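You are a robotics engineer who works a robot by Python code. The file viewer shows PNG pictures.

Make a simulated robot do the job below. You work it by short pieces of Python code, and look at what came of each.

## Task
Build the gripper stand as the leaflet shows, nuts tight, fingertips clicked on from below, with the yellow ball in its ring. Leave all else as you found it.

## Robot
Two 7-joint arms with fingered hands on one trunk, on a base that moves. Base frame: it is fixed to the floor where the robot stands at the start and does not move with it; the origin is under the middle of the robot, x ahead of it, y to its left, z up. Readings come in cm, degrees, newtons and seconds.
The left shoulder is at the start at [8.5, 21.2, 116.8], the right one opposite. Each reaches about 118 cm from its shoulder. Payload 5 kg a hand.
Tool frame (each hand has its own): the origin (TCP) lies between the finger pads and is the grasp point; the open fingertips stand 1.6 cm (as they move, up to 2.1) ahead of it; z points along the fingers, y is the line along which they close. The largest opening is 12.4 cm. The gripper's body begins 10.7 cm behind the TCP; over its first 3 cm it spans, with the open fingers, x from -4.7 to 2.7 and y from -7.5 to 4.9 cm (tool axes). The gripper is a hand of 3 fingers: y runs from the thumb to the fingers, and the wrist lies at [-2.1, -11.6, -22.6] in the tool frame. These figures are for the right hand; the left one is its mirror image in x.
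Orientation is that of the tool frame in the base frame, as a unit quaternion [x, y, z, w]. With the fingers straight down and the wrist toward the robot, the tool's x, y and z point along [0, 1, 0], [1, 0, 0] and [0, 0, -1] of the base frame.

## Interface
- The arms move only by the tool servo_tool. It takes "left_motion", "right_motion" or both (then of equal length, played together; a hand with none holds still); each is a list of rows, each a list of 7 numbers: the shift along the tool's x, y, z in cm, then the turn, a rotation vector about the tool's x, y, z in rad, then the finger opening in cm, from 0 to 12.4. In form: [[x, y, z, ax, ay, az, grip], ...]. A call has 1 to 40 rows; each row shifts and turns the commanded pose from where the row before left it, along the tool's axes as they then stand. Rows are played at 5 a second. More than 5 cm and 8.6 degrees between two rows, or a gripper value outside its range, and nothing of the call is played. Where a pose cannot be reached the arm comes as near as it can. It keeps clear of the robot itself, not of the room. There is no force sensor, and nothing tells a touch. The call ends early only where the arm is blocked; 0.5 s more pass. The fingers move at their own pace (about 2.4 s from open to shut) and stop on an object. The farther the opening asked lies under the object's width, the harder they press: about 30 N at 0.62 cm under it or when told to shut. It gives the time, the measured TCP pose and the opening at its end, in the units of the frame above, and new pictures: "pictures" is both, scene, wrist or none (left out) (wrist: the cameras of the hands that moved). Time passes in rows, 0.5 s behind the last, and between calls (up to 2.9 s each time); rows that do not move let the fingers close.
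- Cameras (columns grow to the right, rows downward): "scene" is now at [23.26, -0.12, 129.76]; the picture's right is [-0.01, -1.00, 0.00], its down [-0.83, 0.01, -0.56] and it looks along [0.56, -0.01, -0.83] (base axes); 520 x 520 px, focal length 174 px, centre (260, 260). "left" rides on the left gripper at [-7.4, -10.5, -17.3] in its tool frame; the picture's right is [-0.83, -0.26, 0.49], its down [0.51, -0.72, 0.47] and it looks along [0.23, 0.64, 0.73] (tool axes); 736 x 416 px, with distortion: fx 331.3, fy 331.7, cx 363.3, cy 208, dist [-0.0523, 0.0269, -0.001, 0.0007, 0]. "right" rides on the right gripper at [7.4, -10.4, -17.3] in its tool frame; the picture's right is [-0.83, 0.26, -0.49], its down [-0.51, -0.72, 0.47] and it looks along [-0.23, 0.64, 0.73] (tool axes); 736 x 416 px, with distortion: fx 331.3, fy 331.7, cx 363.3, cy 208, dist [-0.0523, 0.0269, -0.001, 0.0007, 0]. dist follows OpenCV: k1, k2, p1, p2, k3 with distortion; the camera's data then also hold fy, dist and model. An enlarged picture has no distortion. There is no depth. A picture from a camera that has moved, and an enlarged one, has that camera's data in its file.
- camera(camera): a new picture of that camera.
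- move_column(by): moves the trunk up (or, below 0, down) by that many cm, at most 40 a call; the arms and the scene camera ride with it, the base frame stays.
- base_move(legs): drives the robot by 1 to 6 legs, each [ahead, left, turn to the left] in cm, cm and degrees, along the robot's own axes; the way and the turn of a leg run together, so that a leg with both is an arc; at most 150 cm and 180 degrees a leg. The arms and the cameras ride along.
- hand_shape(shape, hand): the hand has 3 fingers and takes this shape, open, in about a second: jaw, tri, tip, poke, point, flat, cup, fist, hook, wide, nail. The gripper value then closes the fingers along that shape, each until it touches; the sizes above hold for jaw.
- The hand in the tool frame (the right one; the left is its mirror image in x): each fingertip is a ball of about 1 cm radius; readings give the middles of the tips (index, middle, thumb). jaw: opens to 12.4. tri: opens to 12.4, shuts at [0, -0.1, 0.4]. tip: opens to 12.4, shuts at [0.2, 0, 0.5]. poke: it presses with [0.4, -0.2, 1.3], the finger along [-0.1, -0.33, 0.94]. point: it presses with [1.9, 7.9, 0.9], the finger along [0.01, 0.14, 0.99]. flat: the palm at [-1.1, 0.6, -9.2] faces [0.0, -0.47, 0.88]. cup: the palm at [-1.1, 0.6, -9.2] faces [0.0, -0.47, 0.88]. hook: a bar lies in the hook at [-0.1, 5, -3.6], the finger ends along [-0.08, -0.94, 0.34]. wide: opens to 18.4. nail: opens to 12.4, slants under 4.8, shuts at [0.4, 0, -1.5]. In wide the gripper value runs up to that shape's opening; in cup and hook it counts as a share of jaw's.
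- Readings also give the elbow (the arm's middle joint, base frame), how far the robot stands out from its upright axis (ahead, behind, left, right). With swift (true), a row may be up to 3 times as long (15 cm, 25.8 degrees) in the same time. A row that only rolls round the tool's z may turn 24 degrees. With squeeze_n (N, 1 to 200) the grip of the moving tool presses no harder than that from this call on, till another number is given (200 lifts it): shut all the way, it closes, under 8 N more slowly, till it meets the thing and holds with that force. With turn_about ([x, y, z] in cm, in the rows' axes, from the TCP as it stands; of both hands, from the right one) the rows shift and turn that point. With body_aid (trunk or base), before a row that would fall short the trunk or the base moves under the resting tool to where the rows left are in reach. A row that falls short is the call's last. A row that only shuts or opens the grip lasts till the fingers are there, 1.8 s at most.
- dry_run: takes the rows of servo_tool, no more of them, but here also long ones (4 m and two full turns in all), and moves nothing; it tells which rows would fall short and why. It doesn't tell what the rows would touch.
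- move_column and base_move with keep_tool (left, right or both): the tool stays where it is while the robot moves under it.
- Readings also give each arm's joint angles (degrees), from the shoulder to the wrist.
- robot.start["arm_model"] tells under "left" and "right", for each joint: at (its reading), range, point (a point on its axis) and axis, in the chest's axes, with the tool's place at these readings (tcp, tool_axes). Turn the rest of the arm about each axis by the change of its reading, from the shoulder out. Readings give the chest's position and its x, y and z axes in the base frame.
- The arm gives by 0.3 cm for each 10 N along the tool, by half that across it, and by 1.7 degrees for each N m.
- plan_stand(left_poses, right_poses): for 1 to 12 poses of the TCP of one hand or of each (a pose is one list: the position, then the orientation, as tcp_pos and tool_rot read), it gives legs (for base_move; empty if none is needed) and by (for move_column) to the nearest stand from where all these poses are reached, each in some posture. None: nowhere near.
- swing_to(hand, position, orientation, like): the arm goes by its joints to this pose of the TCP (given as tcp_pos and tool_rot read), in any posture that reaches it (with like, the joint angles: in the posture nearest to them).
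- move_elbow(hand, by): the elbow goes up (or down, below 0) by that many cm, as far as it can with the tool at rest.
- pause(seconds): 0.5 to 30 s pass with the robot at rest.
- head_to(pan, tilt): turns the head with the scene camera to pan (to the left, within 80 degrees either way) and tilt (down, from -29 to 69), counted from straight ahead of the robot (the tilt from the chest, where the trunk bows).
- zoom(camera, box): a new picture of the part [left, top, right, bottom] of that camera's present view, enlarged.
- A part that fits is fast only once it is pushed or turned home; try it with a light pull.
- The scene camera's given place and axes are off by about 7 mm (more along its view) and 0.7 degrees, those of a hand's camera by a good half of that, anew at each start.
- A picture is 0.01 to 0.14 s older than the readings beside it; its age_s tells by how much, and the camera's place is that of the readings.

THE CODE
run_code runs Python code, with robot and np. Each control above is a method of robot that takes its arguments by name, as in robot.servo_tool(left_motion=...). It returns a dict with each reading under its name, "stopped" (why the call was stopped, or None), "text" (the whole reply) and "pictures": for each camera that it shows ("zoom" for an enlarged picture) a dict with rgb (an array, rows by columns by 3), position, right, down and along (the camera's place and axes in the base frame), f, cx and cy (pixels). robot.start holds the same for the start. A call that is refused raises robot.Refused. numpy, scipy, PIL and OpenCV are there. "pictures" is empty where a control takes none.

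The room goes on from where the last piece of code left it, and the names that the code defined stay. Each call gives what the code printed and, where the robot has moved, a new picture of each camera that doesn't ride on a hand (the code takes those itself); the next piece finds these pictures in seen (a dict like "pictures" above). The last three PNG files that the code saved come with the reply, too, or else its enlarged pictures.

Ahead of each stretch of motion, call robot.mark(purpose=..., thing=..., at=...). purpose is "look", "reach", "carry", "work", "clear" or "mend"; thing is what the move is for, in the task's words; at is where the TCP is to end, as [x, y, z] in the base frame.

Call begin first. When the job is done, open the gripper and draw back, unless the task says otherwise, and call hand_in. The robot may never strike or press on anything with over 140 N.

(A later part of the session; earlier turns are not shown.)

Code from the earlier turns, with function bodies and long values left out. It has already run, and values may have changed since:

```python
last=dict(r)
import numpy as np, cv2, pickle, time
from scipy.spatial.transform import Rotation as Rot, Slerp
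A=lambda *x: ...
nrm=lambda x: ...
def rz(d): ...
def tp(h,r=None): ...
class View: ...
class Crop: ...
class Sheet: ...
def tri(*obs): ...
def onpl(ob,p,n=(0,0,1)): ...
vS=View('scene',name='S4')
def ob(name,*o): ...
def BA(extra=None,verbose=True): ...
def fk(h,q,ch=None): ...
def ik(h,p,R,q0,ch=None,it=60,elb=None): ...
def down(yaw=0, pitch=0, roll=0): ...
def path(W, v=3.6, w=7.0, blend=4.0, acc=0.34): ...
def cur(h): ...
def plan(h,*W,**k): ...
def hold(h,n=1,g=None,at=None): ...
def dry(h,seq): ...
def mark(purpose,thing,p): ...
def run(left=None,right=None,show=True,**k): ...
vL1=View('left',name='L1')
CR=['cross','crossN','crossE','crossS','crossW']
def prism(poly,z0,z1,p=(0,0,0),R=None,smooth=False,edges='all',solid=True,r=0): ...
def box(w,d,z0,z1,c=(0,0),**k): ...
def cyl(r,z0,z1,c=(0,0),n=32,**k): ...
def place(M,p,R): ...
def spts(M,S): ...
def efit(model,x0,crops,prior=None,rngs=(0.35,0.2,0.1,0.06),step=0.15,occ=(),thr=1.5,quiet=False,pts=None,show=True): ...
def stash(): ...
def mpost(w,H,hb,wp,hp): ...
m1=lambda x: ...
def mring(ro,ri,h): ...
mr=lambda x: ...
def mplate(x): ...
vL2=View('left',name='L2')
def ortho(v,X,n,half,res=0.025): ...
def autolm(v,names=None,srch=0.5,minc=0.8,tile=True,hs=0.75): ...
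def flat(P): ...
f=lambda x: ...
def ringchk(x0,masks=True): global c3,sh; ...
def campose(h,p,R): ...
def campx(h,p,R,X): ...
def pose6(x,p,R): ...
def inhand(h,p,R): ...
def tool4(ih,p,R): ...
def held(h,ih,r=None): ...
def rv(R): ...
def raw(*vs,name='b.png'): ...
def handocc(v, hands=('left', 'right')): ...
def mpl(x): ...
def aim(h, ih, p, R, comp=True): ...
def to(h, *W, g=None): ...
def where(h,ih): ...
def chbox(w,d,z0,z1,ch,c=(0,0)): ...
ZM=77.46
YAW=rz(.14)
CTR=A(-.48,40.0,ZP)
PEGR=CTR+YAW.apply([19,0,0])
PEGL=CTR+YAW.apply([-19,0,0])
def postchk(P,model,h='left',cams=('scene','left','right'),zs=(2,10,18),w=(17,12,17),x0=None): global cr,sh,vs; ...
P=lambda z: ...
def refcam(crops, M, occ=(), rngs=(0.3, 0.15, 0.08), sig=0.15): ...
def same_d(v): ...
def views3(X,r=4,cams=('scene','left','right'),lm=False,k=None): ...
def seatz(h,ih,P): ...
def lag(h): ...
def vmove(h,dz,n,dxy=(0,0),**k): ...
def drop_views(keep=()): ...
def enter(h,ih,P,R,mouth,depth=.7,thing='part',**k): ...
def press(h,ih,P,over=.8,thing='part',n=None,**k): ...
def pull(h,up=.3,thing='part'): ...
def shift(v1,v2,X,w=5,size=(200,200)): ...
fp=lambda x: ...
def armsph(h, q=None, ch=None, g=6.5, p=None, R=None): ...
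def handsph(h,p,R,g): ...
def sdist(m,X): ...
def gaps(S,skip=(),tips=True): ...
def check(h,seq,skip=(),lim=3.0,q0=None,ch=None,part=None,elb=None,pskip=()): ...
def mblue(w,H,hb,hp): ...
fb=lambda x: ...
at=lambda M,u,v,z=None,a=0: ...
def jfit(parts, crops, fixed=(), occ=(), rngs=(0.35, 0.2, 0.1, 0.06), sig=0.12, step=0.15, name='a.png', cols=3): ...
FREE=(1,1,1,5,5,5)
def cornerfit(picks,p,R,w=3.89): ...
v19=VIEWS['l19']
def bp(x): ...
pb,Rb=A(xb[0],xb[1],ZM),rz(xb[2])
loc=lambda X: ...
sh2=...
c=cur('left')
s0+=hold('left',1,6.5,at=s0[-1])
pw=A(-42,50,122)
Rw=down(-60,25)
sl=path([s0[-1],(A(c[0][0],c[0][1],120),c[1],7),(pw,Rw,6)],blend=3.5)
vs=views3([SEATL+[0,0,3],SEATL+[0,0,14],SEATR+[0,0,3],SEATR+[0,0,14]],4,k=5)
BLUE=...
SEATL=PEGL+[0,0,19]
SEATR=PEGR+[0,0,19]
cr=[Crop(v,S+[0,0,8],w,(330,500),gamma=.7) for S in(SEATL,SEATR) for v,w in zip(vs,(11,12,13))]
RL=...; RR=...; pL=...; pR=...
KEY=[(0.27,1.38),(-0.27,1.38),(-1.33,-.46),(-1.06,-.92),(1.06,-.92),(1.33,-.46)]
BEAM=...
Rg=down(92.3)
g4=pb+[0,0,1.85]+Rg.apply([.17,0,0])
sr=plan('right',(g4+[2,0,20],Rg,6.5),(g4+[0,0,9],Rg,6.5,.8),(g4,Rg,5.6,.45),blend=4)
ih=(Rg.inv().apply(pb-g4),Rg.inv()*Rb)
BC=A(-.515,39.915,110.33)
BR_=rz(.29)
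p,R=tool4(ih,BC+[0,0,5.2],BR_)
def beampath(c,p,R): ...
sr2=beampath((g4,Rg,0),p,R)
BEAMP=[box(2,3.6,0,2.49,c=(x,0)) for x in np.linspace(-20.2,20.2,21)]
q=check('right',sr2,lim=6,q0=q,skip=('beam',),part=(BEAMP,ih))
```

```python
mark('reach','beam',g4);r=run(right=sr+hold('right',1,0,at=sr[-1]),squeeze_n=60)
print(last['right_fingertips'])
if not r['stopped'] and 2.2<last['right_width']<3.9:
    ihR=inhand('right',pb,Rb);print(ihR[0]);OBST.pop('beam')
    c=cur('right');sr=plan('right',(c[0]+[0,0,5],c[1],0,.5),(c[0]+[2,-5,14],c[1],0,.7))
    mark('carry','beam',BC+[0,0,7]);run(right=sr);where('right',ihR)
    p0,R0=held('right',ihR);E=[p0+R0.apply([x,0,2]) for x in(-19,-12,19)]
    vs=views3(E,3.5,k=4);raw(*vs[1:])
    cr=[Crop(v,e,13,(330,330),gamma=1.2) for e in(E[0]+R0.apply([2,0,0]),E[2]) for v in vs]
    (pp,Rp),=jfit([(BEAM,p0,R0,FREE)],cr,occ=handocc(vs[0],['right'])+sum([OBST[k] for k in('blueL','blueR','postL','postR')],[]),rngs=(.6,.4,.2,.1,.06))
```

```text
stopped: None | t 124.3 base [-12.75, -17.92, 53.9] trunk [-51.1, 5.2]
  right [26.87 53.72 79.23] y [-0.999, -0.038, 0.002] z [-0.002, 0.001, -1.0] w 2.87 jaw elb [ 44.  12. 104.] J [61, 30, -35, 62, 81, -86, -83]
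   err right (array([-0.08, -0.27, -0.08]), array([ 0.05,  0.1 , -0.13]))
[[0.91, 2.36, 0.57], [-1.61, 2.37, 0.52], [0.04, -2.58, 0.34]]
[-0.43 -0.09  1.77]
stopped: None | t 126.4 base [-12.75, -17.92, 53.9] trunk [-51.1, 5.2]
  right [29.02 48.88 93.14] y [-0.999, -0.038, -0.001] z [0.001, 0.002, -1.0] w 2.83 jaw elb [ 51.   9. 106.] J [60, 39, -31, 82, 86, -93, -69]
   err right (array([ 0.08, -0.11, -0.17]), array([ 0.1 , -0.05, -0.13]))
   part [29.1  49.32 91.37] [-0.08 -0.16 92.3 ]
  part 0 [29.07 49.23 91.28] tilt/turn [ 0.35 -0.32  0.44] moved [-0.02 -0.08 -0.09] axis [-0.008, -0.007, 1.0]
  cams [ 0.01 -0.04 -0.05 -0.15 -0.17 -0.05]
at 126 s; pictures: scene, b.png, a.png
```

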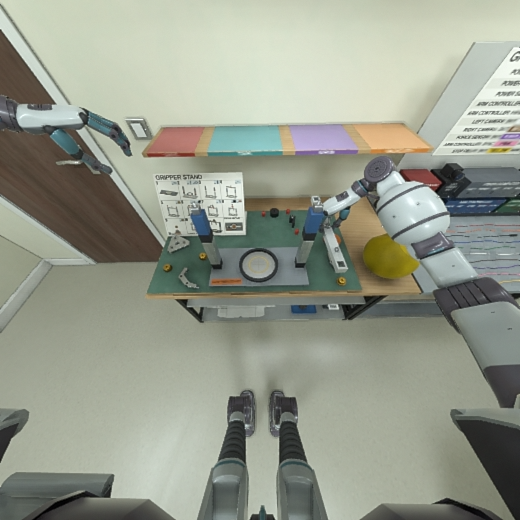

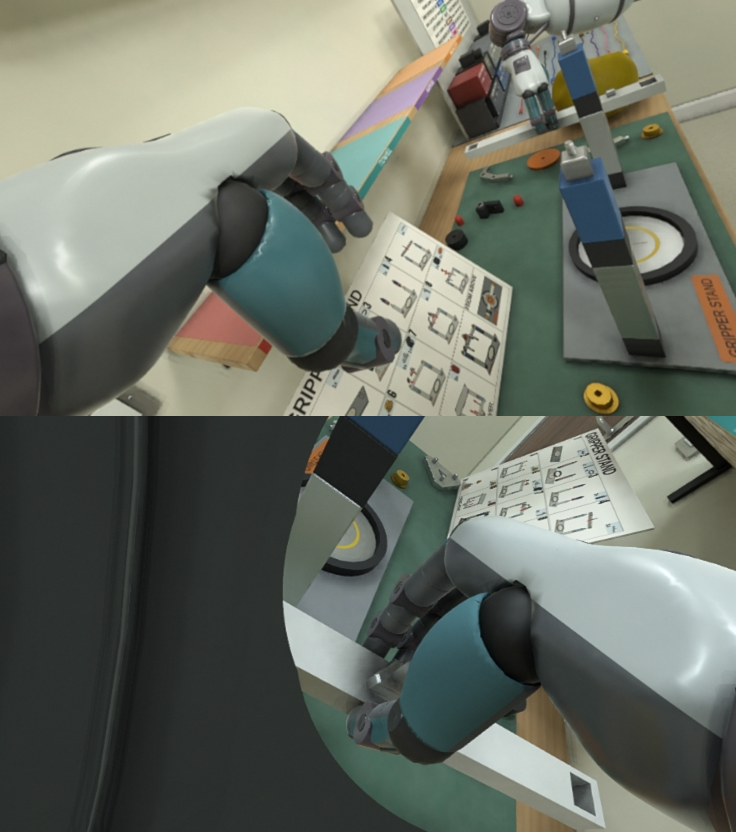

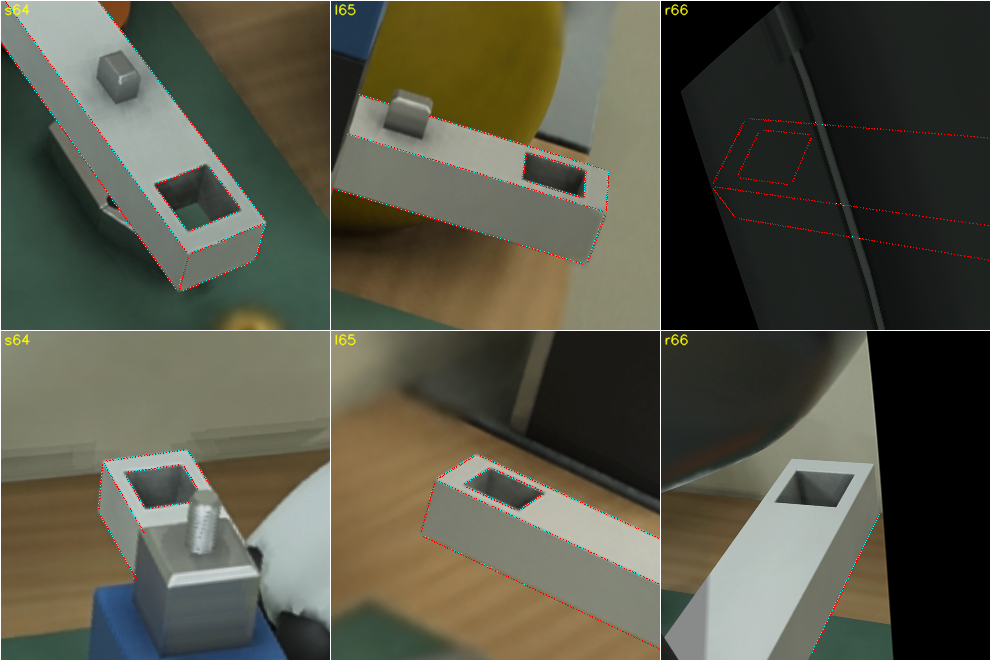

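```python
ihR=inhand('right',pp,Rp);c=cur('right')
p,R=tool4(ihR,BC+[0,0,5.3],BR_)
sr=path([c,(c[0]+[1,-3,8],c[1],0),(A(28.5,44.5,120.5),down(82),0),(p+[6,1,2.5],rz(18)*R,0),(p+[0,0,1.8],R,0,.7),(p,R,0,.4)],blend=4,w=5.5)
check('right',sr,lim=5,part=(BEAMP,ihR));dry('right',sr)
mark('carry','beam',p);run(right=sr);where('right',ihR)
p0,R0=held('right',ihR);E=[p0+R0.apply([x,0,0]) for x in(-18,19)]
def endviews():
    vs=[]
    for cam_ in('scene','left','right'):
        v=View(cam_);same_d(v)
        for e in(pL+[0,0,15],pR+[0,0,15]): v.look(e,5,None if cam_=='scene' else 4.5)
        vs.append(v)
    return vs
vs=endviews();raw(*vs[1:])
def beamfit(p0,R0,rngs=(.6,.4,.2,.1,.06)):
    global cr
    cr=[Crop(v,e+[0,0,15.5],12,(330,400),gamma=1.1) for e in(pL+[1.5,0,0],pR-[1.5,0,0]) for v in vs]
    return jfit([(BEAM,p0,R0,FREE),(BLUE,pL,RL,(.05,.05,.03,.2,.2,1)),(BLUE,pR,RR,(.05,.05,.03,.2,.2,1))],cr,occ=handocc(vs[0],['right']),rngs=rngs,sig=.2)
o=beamfit(p0,R0)
```

```text
right 27 rows ikerr 0.0 end J [118.  33. -91. 122.  62. -88.  89.] elb [ 45.  23. 140.] | gaps: blueL* 1.9(PART@26), blueR* 1.9(PART@26), shelf* 4.1(PART@6), blueR 4.6(tip@14)
right 27 rows: every row is in reach
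right fingertips at the last pose, as now bent (base frame): [[22.9, 35.6, 117.0], [24.9, 34.2, 117.0], [20.7, 31.0, 117.2]]
stopped: None | t 132.2 base [-12.74, -17.92, 53.9] trunk [-51.1, 5.2]
  right [ -0.99  39.94 117.45] y [0.003, 1.0, 0.008] z [-0.009, 0.008, -1.0] w 2.81 jaw elb [ 43.  24. 126.] J [97, 30, -69, 122, 52, -104, 79]
   err right (array([-0.14, -0.03, -0.04]), array([0.01, 0.22, 0.1 ]))
   part [ -0.66  39.89 115.59] [0.01 0.22 0.39]
  part 0 [ -0.8   39.9  115.59] tilt/turn [ 0.1   0.34 -0.32] moved [-0.14  0.01  0.01] axis [0.01, -0.002, 1.0]
  part 1 [-19.63  39.75  97.74] tilt/turn [-0.03  0.06  0.11] moved [-0.03 -0.06  0.  ] axis [0.003, 0.001, 1.0]
  part 2 [18.53 39.97 97.7 ] tilt/turn [ 0.14 -0.04 -0.04] moved [0.01 0.01 0.01] axis [0.001, 0.0, 1.0]
  cams [-0.09 -0.01 -0.11 -0.15 -0.21 -0.21]
at 132 s; pictures: scene, b.png, a.png
```

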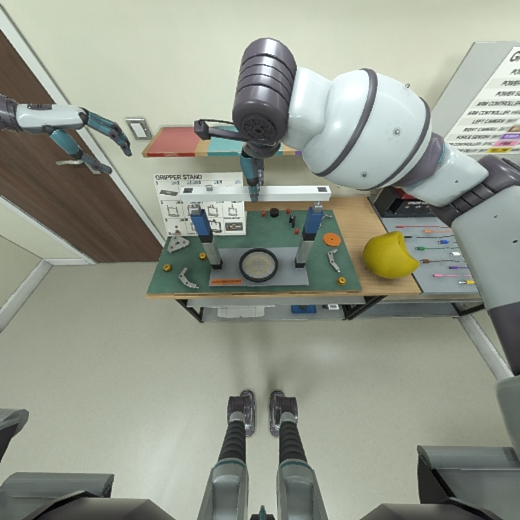

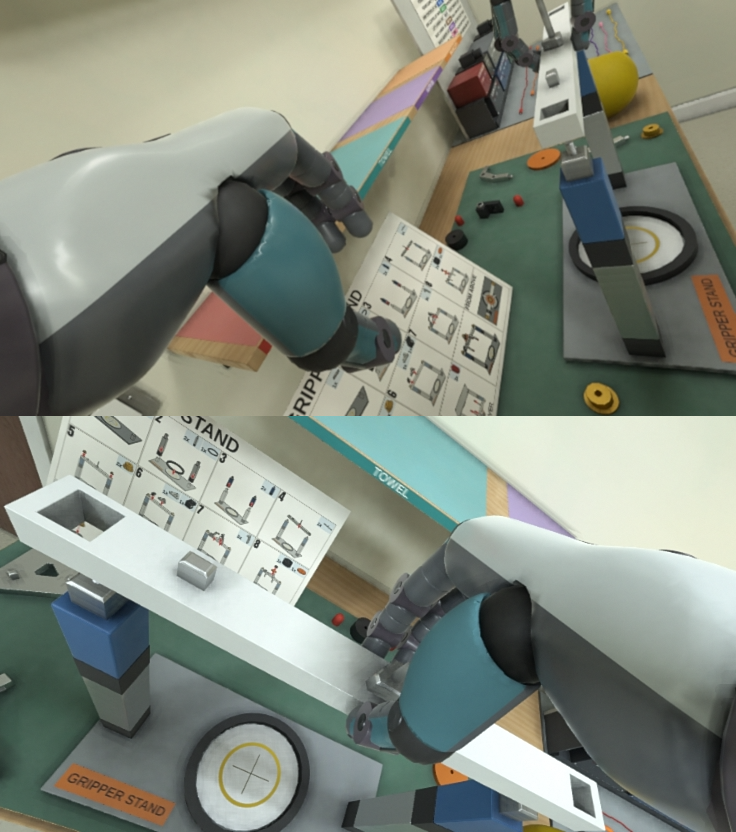

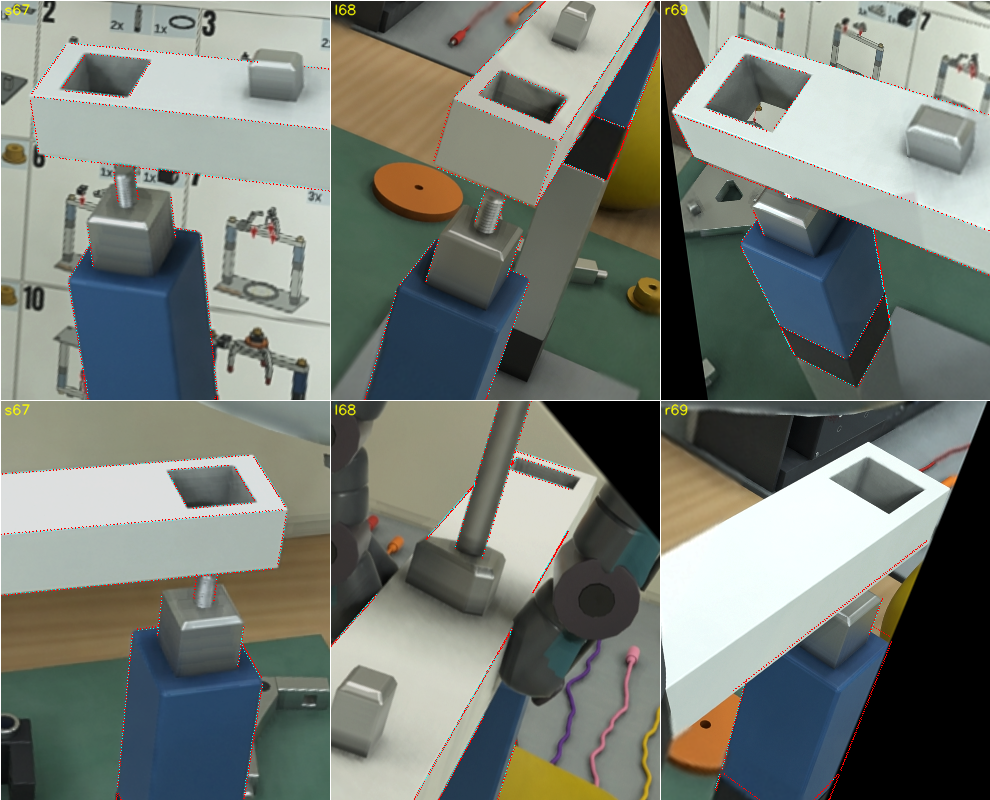

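```python
def tgt(o):
    a=o[1][0]+o[1][1].apply([0,0,15]);b=o[2][0]+o[2][1].apply([0,0,15]);d=b-a
    C=(a+b)/2-[0,0,2.38];Rr=rz(np.degrees(np.arctan2(d[1],d[0])))
    print('ends: L',o[0][0]+o[0][1].apply([-19.02,0,0])-a,'R',o[0][0]+o[0][1].apply([19.02,0,0])-b);return C,Rr
BC,BR_=tgt(o);ihR=inhand('right',*o[0])
a,Ra=aim('right',ihR,BC+[0,0,2.85],BR_)
sr=to('right',(a+[0,0,1.5],Ra,2),(a,Ra,3));mark('carry','beam',a);run(right=sr);where('right',ihR)
vs=endviews();o=beamfit(*held('right',ihR),rngs=(.3,.2,.1,.06));BC,BR_=tgt(o)
```

```text
ends: L [-0.23  0.11  3.04] R [-0.32 -0.06  2.71]
stopped: None | t 133.6 base [-12.75, -17.92, 53.9] trunk [-51.1, 5.2]
  right [ -0.74  40.02 115.02] y [0.003, 1.0, 0.004] z [-0.001, 0.004, -1.0] w 2.81 jaw elb [ 44.  24. 127.] J [99, 31, -74, 122, 52, -100, 80]
   err right (array([-0.14,  0.08, -0.07]), array([-0.11,  0.35, -0.15]))
   part [ -0.53  39.97 113.17] [-0.12  0.13  0.06]
  part 0 [ -0.45  39.88 113.21] tilt/turn [ 0.01 -0.1   0.01] moved [ 0.08 -0.09  0.05] axis [0.001, 0.002, 1.0]
  part 1 [-19.62  39.75  97.74] tilt/turn [0.   0.07 0.05] moved [-0.02 -0.06  0.  ] axis [0.003, 0.001, 1.0]
  part 2 [18.52 39.99 97.7 ] tilt/turn [ 0.04 -0.01 -0.56] moved [-0.    0.02  0.01] axis [0.001, 0.002, 1.0]
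  cams [-0.08 -0.02 -0.11 -0.15 -0.19 -0.25]
ends: L [0.11 0.1  0.48] R [ 0.04 -0.11  0.5 ]
at 134 s; pictures: scene, a.png
```

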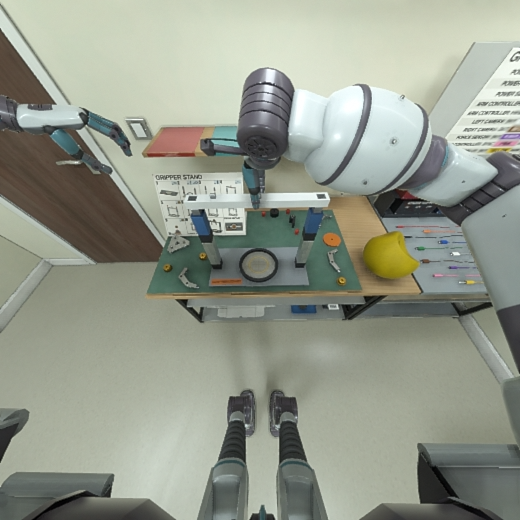

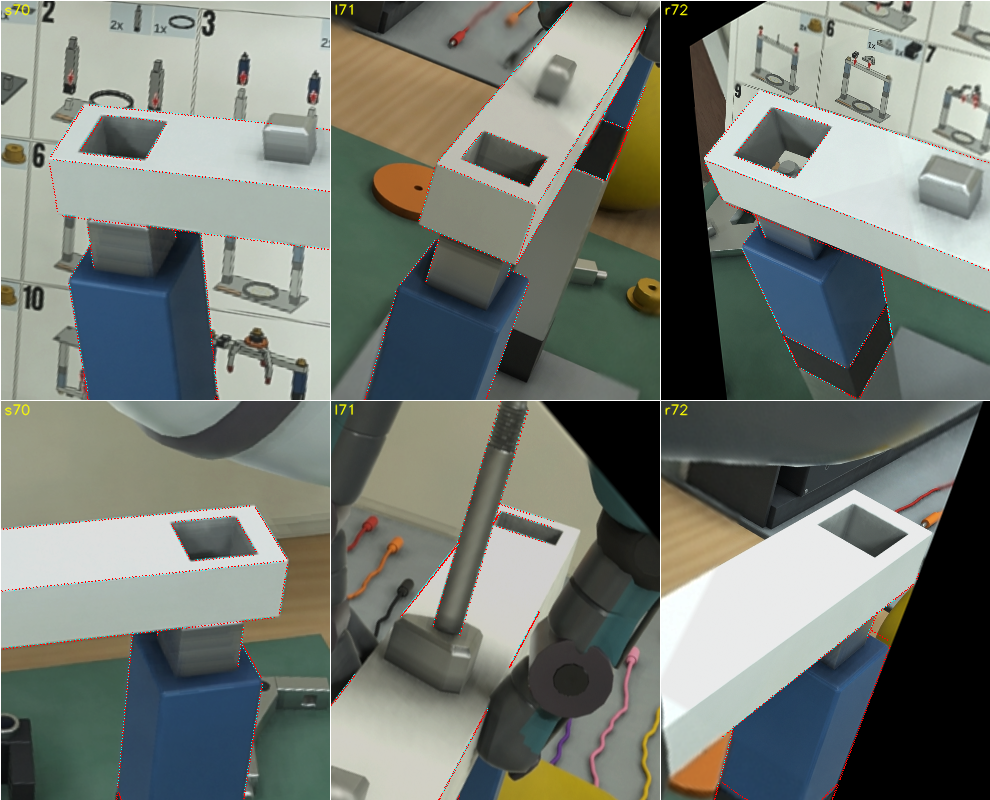

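```python
ihR=inhand('right',*o[0])
ok=enter('right',ihR,BC,BR_,2.38,depth=.7,thing='beam')
vs=endviews();o=beamfit(*held('right',ihR),rngs=(.5,.3,.2,.1,.06));_=tgt(o)
```

```text
entered: part-seat [ 0.07 -0.08  1.76] [-0.1   0.03  0.16] err [-0.07  0.    0.01] [-0.22  0.38  0.  ] lag change 0.08 w 2.79
  part 0 [ -0.56  39.84 112.01] tilt/turn [ 0.07 -0.11 -0.21] moved [-0.1   0.04 -0.09] axis [-0.001, 0.001, 1.0]
  part 1 [-19.6   39.74  97.74] tilt/turn [0.13 0.05 0.1 ] moved [-0.   -0.06  0.  ] axis [0.002, -0.001, 1.0]
  part 2 [18.52 39.96 97.69] tilt/turn [ 0.04 -0.01 -0.63] moved [-0.   -0.01 -0.  ] axis [0.001, 0.002, 1.0]
  cams [-0.11 -0.01 -0.11 -0.12 -0.11 -0.07]
ends: L [-0.01  0.01 -0.76] R [-0.07 -0.04 -0.65]
at 135 s; pictures: scene, a.png
```

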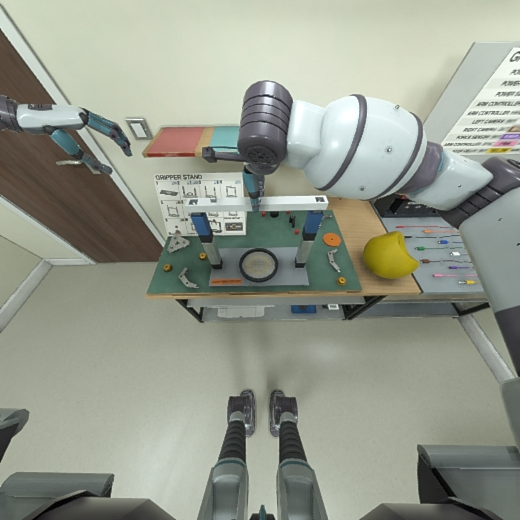

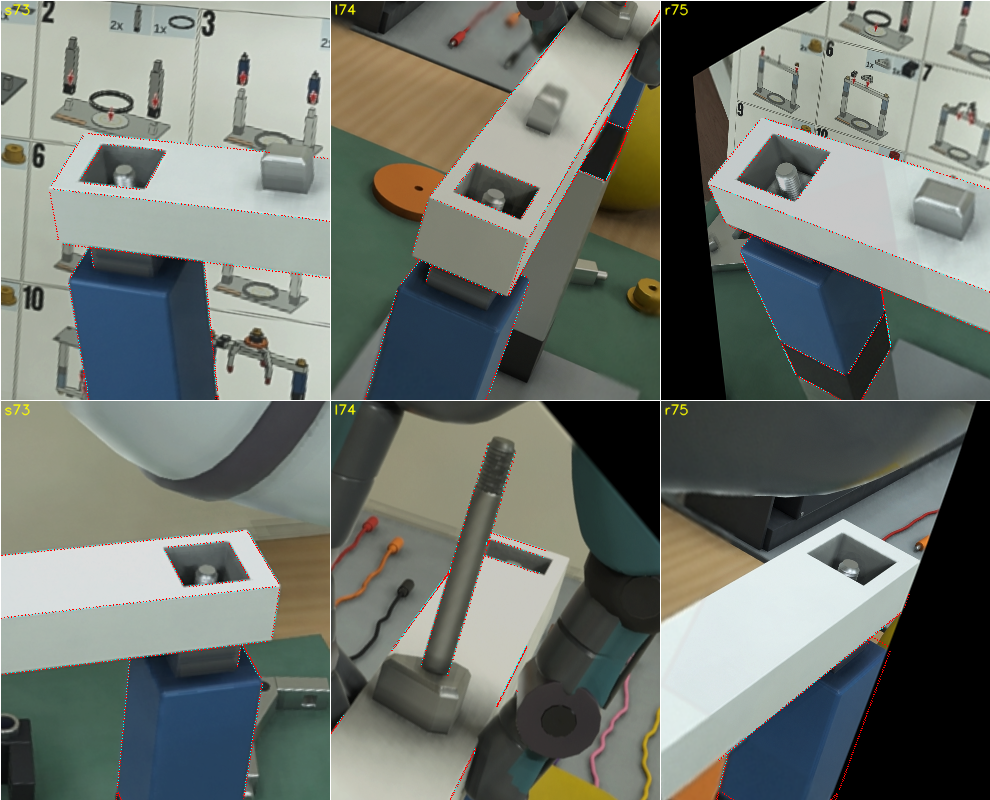

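```python
ihR=inhand('right',*o[0])
press('right',ihR,BC,over=.75,thing='beam')
vs=endviews();o=beamfit(*held('right',ihR),rngs=(.3,.2,.1,.06));_=tgt(o)
```

```text
pressed: part-seat [-0.14  0.03 -0.02] err [-0.17  0.06  0.74] [-0.    0.45  0.  ] w 2.82
  part 0 [ -0.59  39.85 110.39] tilt/turn [-0.4   0.11  0.03] moved [ 0.07 -0.07  0.07] axis [0.002, 0.004, 1.0]
  part 1 [-19.64  39.73  97.76] tilt/turn [0.07 0.17 0.31] moved [-0.04 -0.08  0.02] axis [0.004, -0.0, 1.0]
  part 2 [18.52 40.   97.7 ] tilt/turn [ 0.06 -0.05  0.05] moved [-0.    0.03  0.01] axis [0.0, 0.001, 1.0]
  cams [-0.07 -0.03 -0.12 -0.16 -0.19 -0.31]
ends: L [-0.04  0.   -2.33] R [-0.09 -0.06 -2.35]
at 137 s; pictures: scene, a.png
```

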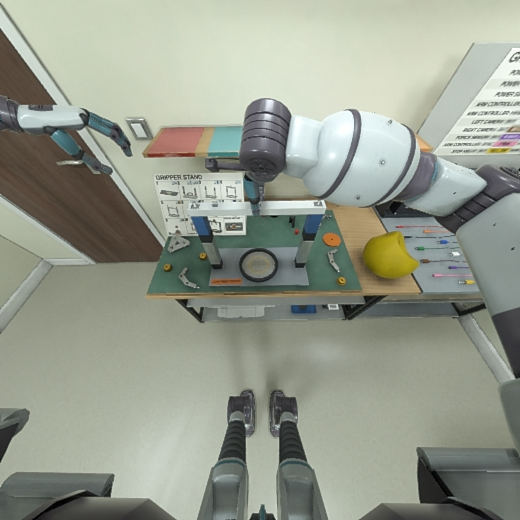

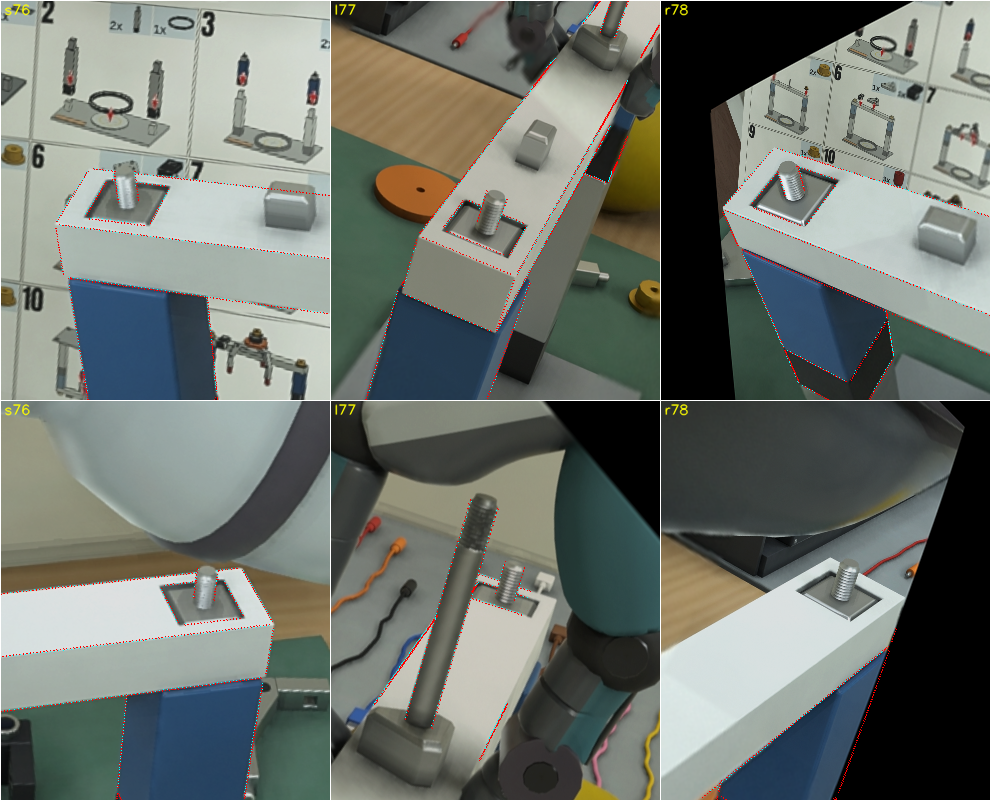

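```python
pB,RB=o[0];pL,RL=o[1];pR,RR=o[2]
OBST['beam']=place(BEAM,pB,RB);OBST['blueL']=place(BLUE,pL,RL);OBST['blueR']=place(BLUE,pR,RR)
def mnut(rk,h,rf,hf): return [cyl(rf,0,hf,edges='tB'),cyl(rk,hf,h,edges='tV'),cyl(.37,h,h,solid=False,edges='t')]
fn=lambda x:place(mnut(*x[2:6]),A(x[0],x[1],ZM),rz(0))
cn=[Crop(w,(-43.4,39.5,78.5),6,(245,245)) for w in(vS,vL1,vL2)]
xnA=efit(fn,[-43.45,39.45,1.4,1.8,1.9,.25],cn,rngs=(.25,.15,.08))
cn2=[Crop(w,(-27.7,46,78.5),6,(245,245)) for w in(vS,vL1,vL2)]
xnB=efit(fn,[-27.75,45.9,1.4,1.8,1.9,.25],cn2,rngs=(.25,.15,.08))
nc=tri((vS,vS.p2n(342.3,280)),(v19,v19.p2n(695,349)))[0];print(nc)
cn3=[Crop(w,nc-[0,0,.8],6,(245,245)) for w in(vS,v19)]
xnC=efit(fn,[nc[0],nc[1],1.4,1.8,1.9,.25],cn3,rngs=(.5,.25,.15,.08))
sh=Sheet(cn+cn2+cn3,4)
def yawrange(h,P,y0,ch=None,q0=None):
    out=[]
    qs,_,_=ik(h,A(P),down(y0),last[h+'_joint angles'] if q0 is None else q0,ch,it=150)
    for sg in(1,-1):
        q=qs.copy();y=y0
        while abs(y-y0)<300:
            q2,e,Pj=ik(h,A(P),down(y+sg*7.5),q,ch,it=25)
            if e>.15: break
            q=q2;y+=sg*7.5
        out.append((y,q.round(0),fk(h,q,ch)[2][3].round(0)))
    return out
print(*yawrange('right',(18.5,40,115),40),sep='\n');print(*yawrange('left',(-19.6,40,115),-40),sep='\n');print(*yawrange('right',(-.5,40,122),40),sep='\n')
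```

```text
x [-43.57  39.55   1.47   1.65   2.     0.23] 
 sd [0.02 0.02 0.01 0.05 0.01 0.06] n 473 inl 0.78
x [-27.82  45.91   1.48   1.72   2.     0.32] 
 sd [0.01 0.02 0.01 0.04 0.01 0.04] n 457 inl 0.77
[36.27 31.24 79.04]
x [36.21 31.23  1.44  1.68  2.01  0.32] 
 sd [0.02 0.01 0.02 0.06 0.01 0.06] n 328 inl 0.84
(235.0, array([ 127.,   32., -110.,  100.,  110., -115., -172.]), array([ 45.,  22., 146.]))
(-117.5, array([ 148.,   20., -139.,  102.,  121.,  -93.,  172.]), array([ 36.,  18., 160.]))
(117.5, array([ 149.,   23., -141.,  104.,  120.,  -93.,  172.]), array([-37.,  18., 160.]))
(-235.0, array([ 128.,   36., -111.,  102.,  109., -115., -172.]), array([-46.,  22., 146.]))
(235.0, array([ 133.,   11., -109.,   86.,  124., -115., -166.]), array([ 28.,  25., 152.]))
(-125.0, array([ 155.,   -5., -142.,   86.,  148.,  -95.,  172.]), array([ 16.,  16., 165.]))
at 137 s; pictures: a.png
```

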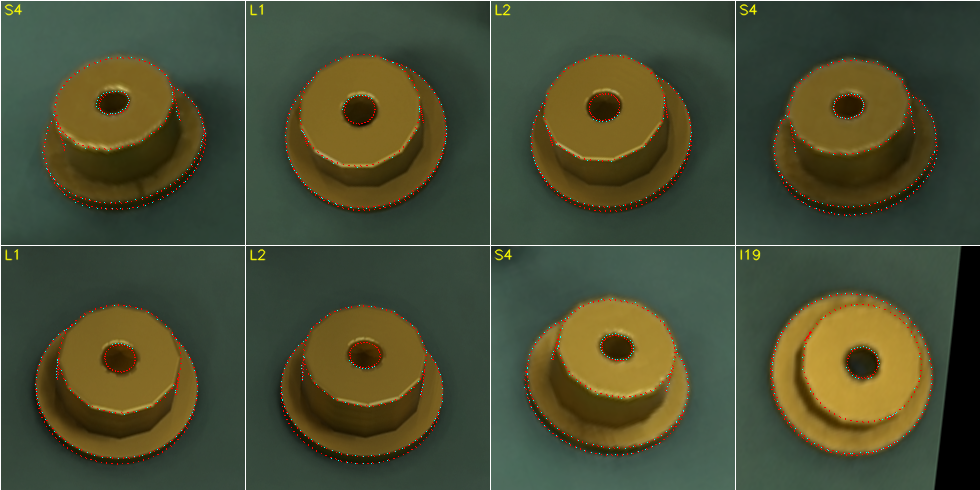

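```python
NUT=mnut(1.47,1.72,2.0,.3)
# other loose parts as obstacles
sh=Sheet([Crop(w,(35,43,78.5),20,(490,490)) for w in(vS,v19)],2)
c=cur('right');Rg=down(62);nC=A(xnC[0],xnC[1],ZM);g5=nC+[0,0,1.88]-Rg.apply([-.3,.08,0])
s0=to('right',(c[0]+[0,0,.6],c[1],1));s0+=hold('right',1,6.2,at=s0[-1])
sr=path([s0[-1],(c[0]+[0,0,13.5],c[1],6.2),(A(32,27,122),down(45),5.5),(g5+[0,0,22],Rg,5.2),(g5+[0,0,6],Rg,5,.7)],blend=5)
q=check('right',sr,lim=5);dry('right',sr)
```

```text
right 27 rows ikerr 0.0 end J [ 76.  78. -86. 111. 100. -37. -44.] elb [ 68.  -8. 126.] | gaps: beam 1.1(palm@0)
right 27 rows: every row is in reach
right fingertips at the last pose, as now bent (base frame): [[45.3, 6.2, 84.8], [47.5, 7.3, 84.8], [48.3, 2.0, 85.0]]
at 137 s; pictures: scene, a.png
```

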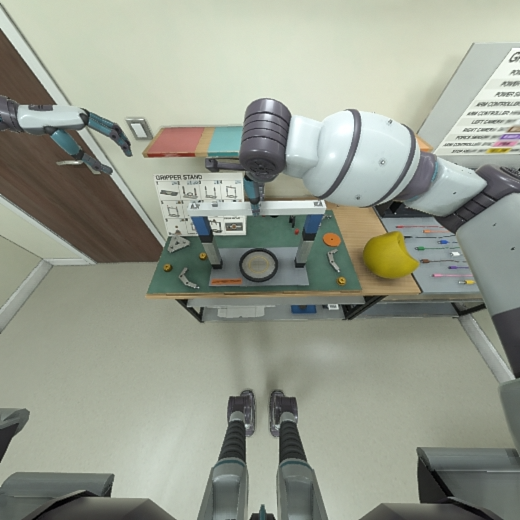

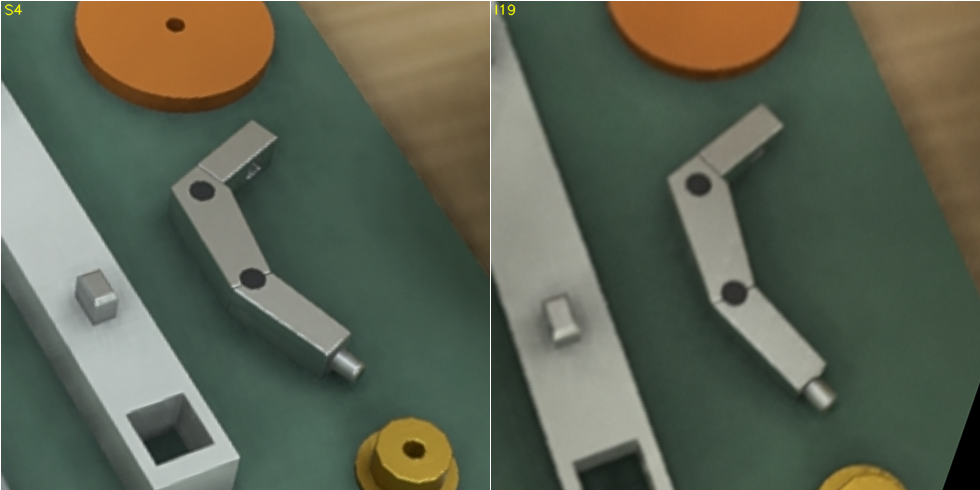

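```python
ob('F2a',sh(202,191),sh(698,184.5));ob('F2b',sh(252.5,279),sh(734,293.5));ob('disc',sh(175,25));print(tri(sh(357,373),sh(825,403)))
Rg=down(88);g5=nC+[0,0,1.88]-Rg.apply([-.3,.08,0])
sr=path([s0[-1],(c[0]+[0,0,13.5],c[1],6.2),(A(32,27,122),down(58),5.5),(g5+[0,0,22],Rg,5.2),(g5+[0,0,4],Rg,5,.7)],blend=5)
q=check('right',sr+[(g5,Rg,5)],lim=5)
mark('clear','beam',c[0]+[0,0,13]);run(right=s0,show=False)
mark('reach','nut',g5);run(right=sr)
v=View('right');v.look(nC+[0,0,1],3);w=View('scene');w.look(nC+[0,0,1],4);autolm(v,['cross','crossE','labelSW']);raw(v)
cn3=[Crop(u_,nC+[0,0,1],7,(330,330)) for u_ in(w,v)]
x=efit(lambda x:place(NUT,A(x[0],x[1],ZM),rz(0)),nC[:2],cn3[1:],occ=handocc(v,['right']));x2=efit(lambda x:place(NUT,A(x[0],x[1],ZM),rz(0)),nC[:2],cn3[:1]);sh=Sheet(cn3)
```

```text
F2a [34.26 45.71 79.22] [0. 0.]
F2b [34.11 40.8  79.25] [0. 0.]
(array([36.28, 35.74, 78.3 ]), array([0.06, 0.06]))
right 29 rows ikerr 0.0 end J [ 68.  70. -79.  99. 112. -52. -79.] elb [ 65.  -4. 120.] | gaps: ball 0.8(wrist@28), beam 1.1(palm@0), table 2.2(thumb@28)
stopped: None | t 144.2 base [-12.75, -17.92, 53.9] trunk [-51.1, 5.2]
  right [36.15 30.79 83.43] y [-0.999, 0.032, -0.0] z [-0.0, -0.004, -1.0] w 5.01 jaw elb [ 66.  -5. 121.] J [66, 72, -72, 103, 110, -56, -75]
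   err right (array([-0.13, -0.13,  0.09]), array([-0.26,  0.01,  0.18]))
r79 cross(0.13,-0.12;0.98)
x [36.3  31.16] 
 sd [0.02 0.02] n 88 inl 0.81
x [36.21 31.2 ] 
 sd [0.02 0.02] n 136 inl 0.99
at 144 s; pictures: scene, b.png, a.png
```

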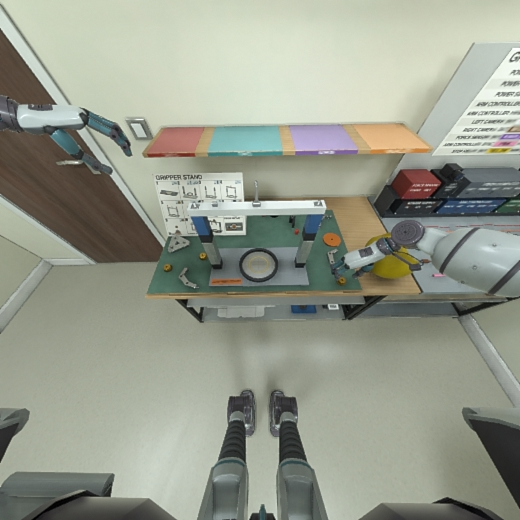

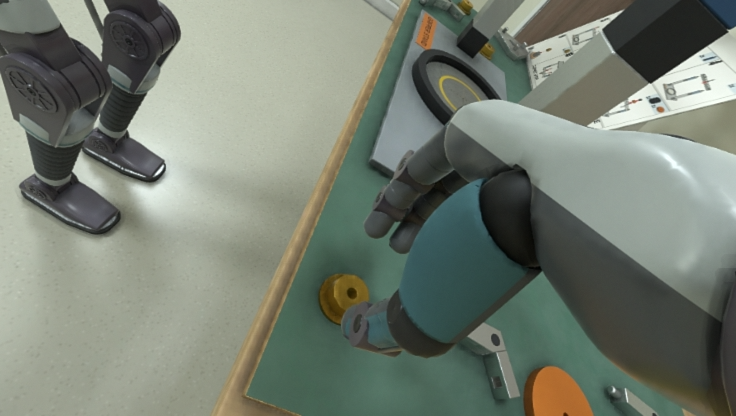

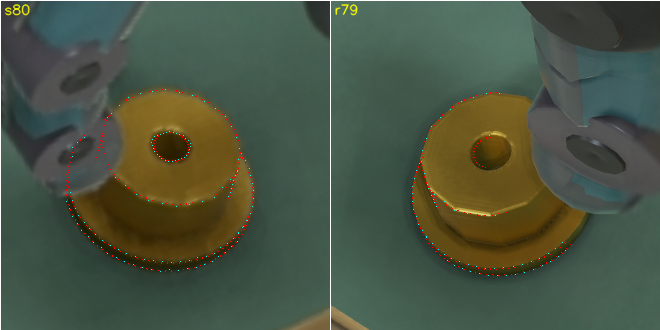

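```python
nC=A(36.26,31.18,ZM);g5=nC+[0,0,1.88]-Rg.apply([-.3,.08,0])
a,Ra=aim('right',(A(0,0,0),Rot.identity()),g5,Rg)
sr=plan('right',(a,Ra,4.4,.45));sr+=hold('right',1,0,at=sr[-1])
mark('reach','nut',g5);run(right=sr,squeeze_n=25);print(last['right_fingertips'])
ihR=inhand('right',nC,rz(88));print(ihR[0])
STR=pR+RR.apply([0,0,16.7]);STL=pL+RL.apply([0,0,16.7]);print(STR,STL)
c=cur('right')
def stroke(P,ih,y0,y1,z0,z1,g=0,step=7.5):
    n=int(np.ceil(abs(y1-y0)/step));return [(*tool4(ih,A(P[0],P[1],z0+(z1-z0)*k/n),rz(y0+(y1-y0)*k/n)),g) for k in range(1,n+1)]
p,R=tool4(ihR,STR+[0,0,.9],rz(165))
sr=plan('right',(c[0]+[-2,1,20],c[1],0),(A(29,34,119.5),down(125),0),(p+[0,0,2.5],R,0),(p,R,0,.4),blend=5)
q=check('right',sr,lim=4);dry('right',sr)
s2=stroke(STR,ihR,165,-75,114.2,114.2);check('right',s2,q0=q,lim=4);dry('right',sr+s2)
```

```text
stopped: None | t 147.2 base [-12.75, -17.92, 53.9] trunk [-51.1, 5.2]
  right [36.46 31.02 79.2 ] y [-0.999, 0.043, 0.002] z [-0.002, 0.001, -1.0] w 2.13 jaw elb [ 65.  -4. 120.] J [65, 70, -75, 100, 111, -52, -78]
   err right (array([ 0.  ,  0.01, -0.05]), array([-0.2 ,  0.11, -0.31]))
[[0.84, 1.89, 0.41], [-1.49, 1.76, 0.5], [0.07, -2.2, 0.34]]
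[-0.15  0.2   1.74]
[ 18.52  40.03 114.4 ] [-19.56  39.72 114.46]
right 21 rows ikerr 0.0 end J [ 119.   40.  -98.   89.  133. -105. -112.] elb [ 50.  20. 140.] | gaps: ball 1.2(wrist@0), blueR 1.7(tip@20), beam 2.7(tip@20), table 3.0(thumb@0)
right 21 rows: every row is in reach
right fingertips at the last pose, as now bent (base frame): [[37.4, 20.2, 116.6], [36.0, 22.1, 116.6], [40.1, 23.4, 116.8]]
right 32 rows ikerr 0.0 end J [ 137.   34. -118.  115.   89. -103.  147.] elb [ 46.  18. 151.] | gaps: blueR 1.0(tip@7), beam 1.6(tip@5)
right 40 rows: every row is in reach
right fingertips at the last pose, as now bent (base frame): [[40.0, 22.3, 115.5], [39.1, 20.2, 115.5], [35.9, 23.0, 115.7]]
at 147 s; pictures: scene
```

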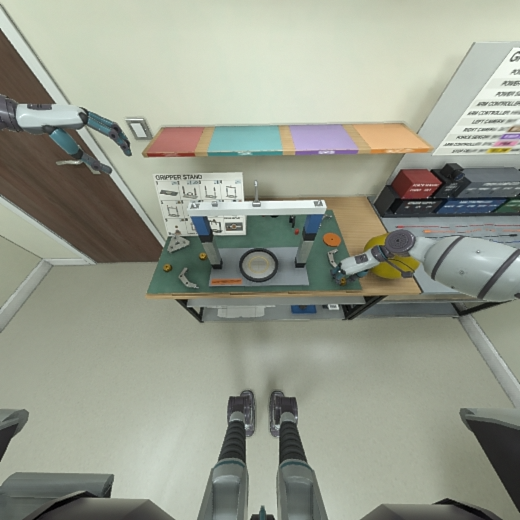

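```python
mark('carry','nut',p);run(right=sr);where('right',ihR);print(last['right_fingertips'])
vs=views3([STR+[0,0,0]],5.5,k=5.5);raw(*vs[1:])
def nutfit(h,ih,P,ws=(9,9,9),rngs=(.4,.25,.12,.06),p0=None):
    global cr
    cr=[Crop(v,P,w,(330,400),gamma=.9) for v,w in zip(vs,ws)]
    p0_,R0=held(h,ih)
    o=jfit([(NUT,p0_ if p0 is None else p0,R0,(1,1,1,4,4,.1)),(TOPM,pB,RB,(.15,.15,.04,.3,.1,.3))],cr,occ=handocc(vs[0],[h]),rngs=rngs,sig=.2,step=.1)
    return o
TOPM=BEAM+[cyl(.37,2.4,4.0,c=(s*19.03,0),edges='V',n=16) for s in(-1,1)]+[box(3.89,3.89,-8.38,0,c=(s*19.03,0),edges='V') for s in(-1,1)]
o=nutfit('right',ihR,STR);print('nut-stud',o[0][0]-(o[1][0]+o[1][1].apply([19.03,0,4.03])))
```

```text
stopped: None | t 151.9 base [-12.74, -17.92, 53.9] trunk [-51.1, 5.2]
  right [ 18.57  40.18 117.14] y [-0.271, -0.963, 0.004] z [-0.004, -0.003, -1.0] w 2.02 jaw elb [ 50.  20. 136.] J [112, 40, -88, 89, 129, -109, -108]
   err right (array([-0.16,  0.  ,  0.1 ]), array([-0.07,  0.13, -0.24]))
   part [ 18.36  40.03 115.4 ] [  0.17   0.12 164.76]
[[0.86, 1.76, 0.36], [-1.56, 1.65, 0.49], [0.07, -2.2, 0.34]]
  part 0 [ 18.51  40.2  115.4 ] tilt/turn [ 1.33 -1.92 -0.  ] moved [0.14 0.17 0.  ] axis [-0.031, -0.022, 0.999]
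  part 1 [ -0.49  39.86 110.39] tilt/turn [ 0.05 -0.02 -0.01] moved [0.1  0.01 0.  ] axis [0.001, 0.003, 1.0]
  cams [-0.09  0.05 -0.31  0.13 -0.09  0.11]
nut-stud [-0.04  0.21  1.01]
at 152 s; pictures: scene, b.png, a.png
```

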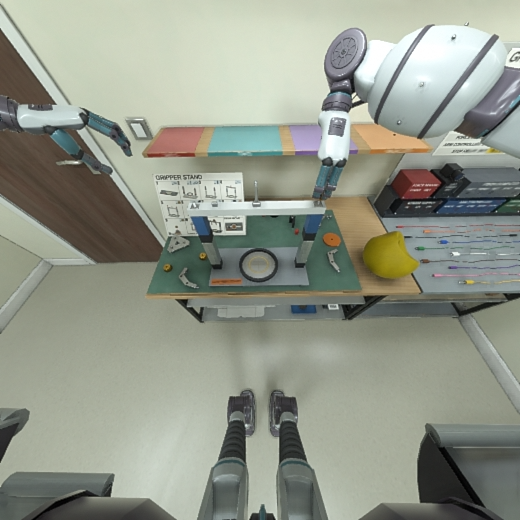

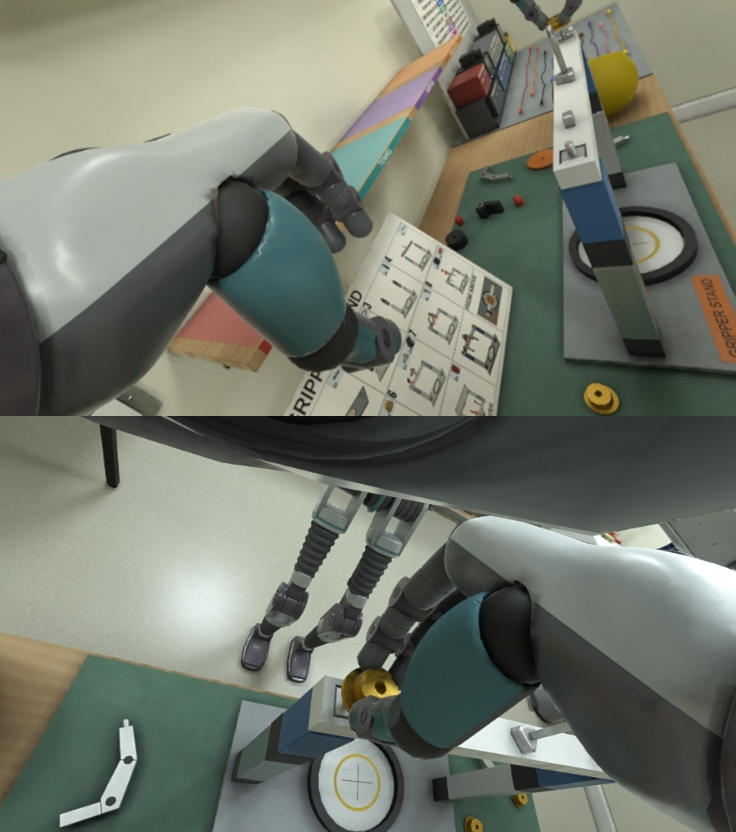

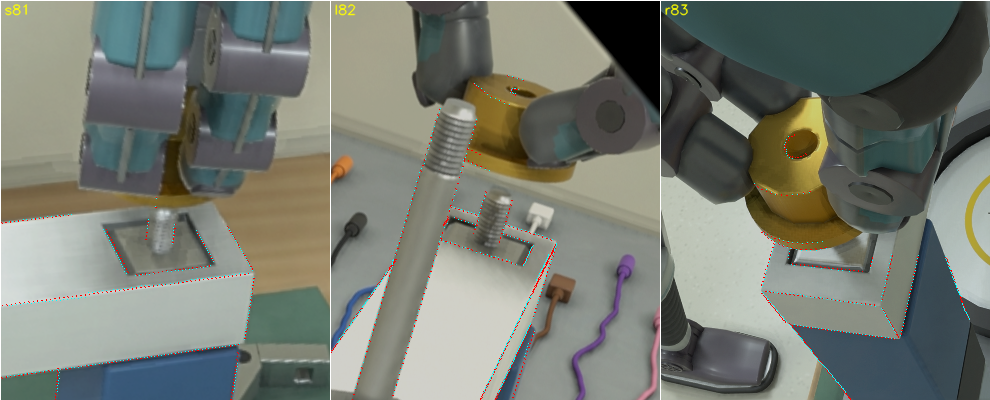

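```python
lib13=r'''
def handocc(v,hands=('left','right'),k=1.0):
    M=[]
    for h in hands:
        p,R=tp(h,v.read);s=1 if h=='right' else -1;t=np.array(v.read[h+'_fingertips']);L=[]
        def cap(a,b,r,e0=1.):
            a=A(a);b=A(b);d=nrm(b-a);e=nrm(np.cross(d,[1,0,0.01]));L.append(cyl(r*k,-r*k*e0,np.linalg.norm(b-a),n=10,p=a,R=Rot.from_matrix(np.array([np.cross(e,d),e,d]).T),edges=''))
        for i in(0,1):
            a=t[i]+[0,.25,0];j=t[i]+[0,.75,-1.9];kk=A(t[i][0],t[i][1]*.75+2,-4.8);cap(a,j,.95,.9);cap(j,kk,1.25,.8);cap(kk,(t[i][0],3.4,-10),1.4)
        a=t[2]+[0,-.25,0];j=t[2]+[0,-1.1,-1.9];k2=A(0,t[2][1]*.55-3,-6);cap(a,j,.95,.9);cap(j,k2,1.3,.8);cap(k2,(0,-4.3,-11),2.0)
        M+=place(L,p,R)
    return M
'''
open('lib13.py','w').write(lib13);exec(lib13)
NUT=[cyl(2.0,0,.3,edges='tB'),cyl(1.47,.3,1.72,edges='tV'),cyl(.42,1.72,1.72,solid=False,edges='t',n=16)]
def nutfit(h,p0,R0,P,ws=(7,7,7),rngs=(.3,.2,.1,.06),zs=.2):
    global cr
    cr=[Crop(v,P,w,(330,440),gamma=.9) for v,w in zip(vs,ws)]
    return jfit([(NUT,p0,R0,(.5,.5,zs,4,4,.1)),(TOPM,pB,RB,(.15,.15,.04,.3,.1,.3))],cr,occ=handocc(vs[0],[h]),rngs=rngs,sig=.2,step=.08)
pB,RB=o[1]
o=nutfit('right',o[0][0],rz(165),STR+[0,0,.3]);print('nut-stud',o[0][0]-(o[1][0]+o[1][1].apply([19.03,0,4.03])))
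```

```text
part 0 [ 18.48  40.22 115.39] tilt/turn [ 0.6  -1.94  0.  ] moved [-0.03  0.02 -0.01] axis [-0.034, -0.011, 0.999]
  part 1 [ -0.5   39.85 110.38] tilt/turn [-0.03  0.    0.  ] moved [-0.01 -0.01 -0.01] axis [0.001, 0.003, 1.0]
  cams [-0.01 -0.   -0.02  0.02  0.01  0.05]
nut-stud [-0.06  0.24  1.01]
at 152 s; pictures: a.png
```

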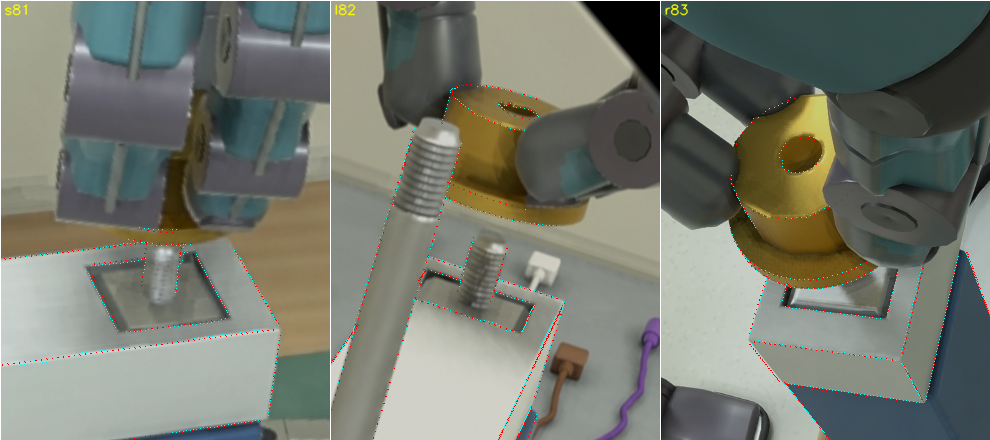

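```python
pB,RB=o[1];STR=pB+RB.apply([19.03,0,4.03]);STL=pB+RB.apply([-19.03,0,4.03])
ihR=inhand('right',*o[0]);print(ihR[0],rv(ihR[1]))
a,Ra=aim('right',ihR,STR+[0,0,.3],rz(165))
mark('carry','nut',a);run(right=to('right',(a,Ra,3)));where('right',ihR);print(held('right',ihR)[0]-STR)
```

```text
[-0.09 -0.02  1.75] [  -1.13 -178.11   -2.01]
stopped: None | t 152.7 base [-12.75, -17.92, 53.9] trunk [-51.1, 5.2]
  right [ 18.82  39.92 116.46] y [-0.269, -0.963, 0.021] z [-0.034, -0.012, -0.999] w 2.02 jaw elb [ 51.  20. 135.] J [111, 41, -88, 90, 129, -108, -109]
   err right (array([-0.02, -0.04,  0.13]), array([ 0.  , -0.04, -0.14]))
   part [ 18.68  39.94 114.71] [ -0.23  -0.13 165.1 ]
[ 0.14 -0.04  0.33]
at 153 s; pictures: scene
```

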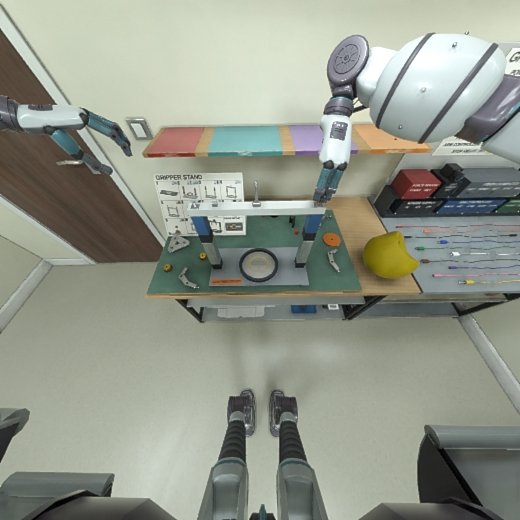

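```python
vs=views3([STR+[0,0,0]],4.5,k=5.5)
o=nutfit('right',*held('right',ihR),STR+[0,0,.3]);print('nut-stud',o[0][0]-(o[1][0]+o[1][1].apply([19.03,0,4.03])))
```

```text
part 0 [ 18.56  40.01 114.71] tilt/turn [ 0.81 -0.02  0.  ] moved [-0.11  0.07 -0.01] axis [-0.003, -0.015, 1.0]
  part 1 [ -0.53  39.86 110.38] tilt/turn [-0.02 -0.04  0.04] moved [-0.03  0.01  0.01] axis [0.001, 0.004, 1.0]
  cams [-0.07  0.01 -0.29  0.1  -0.12  0.06]
nut-stud [0.06 0.01 0.31]
at 153 s; pictures: a.png
```

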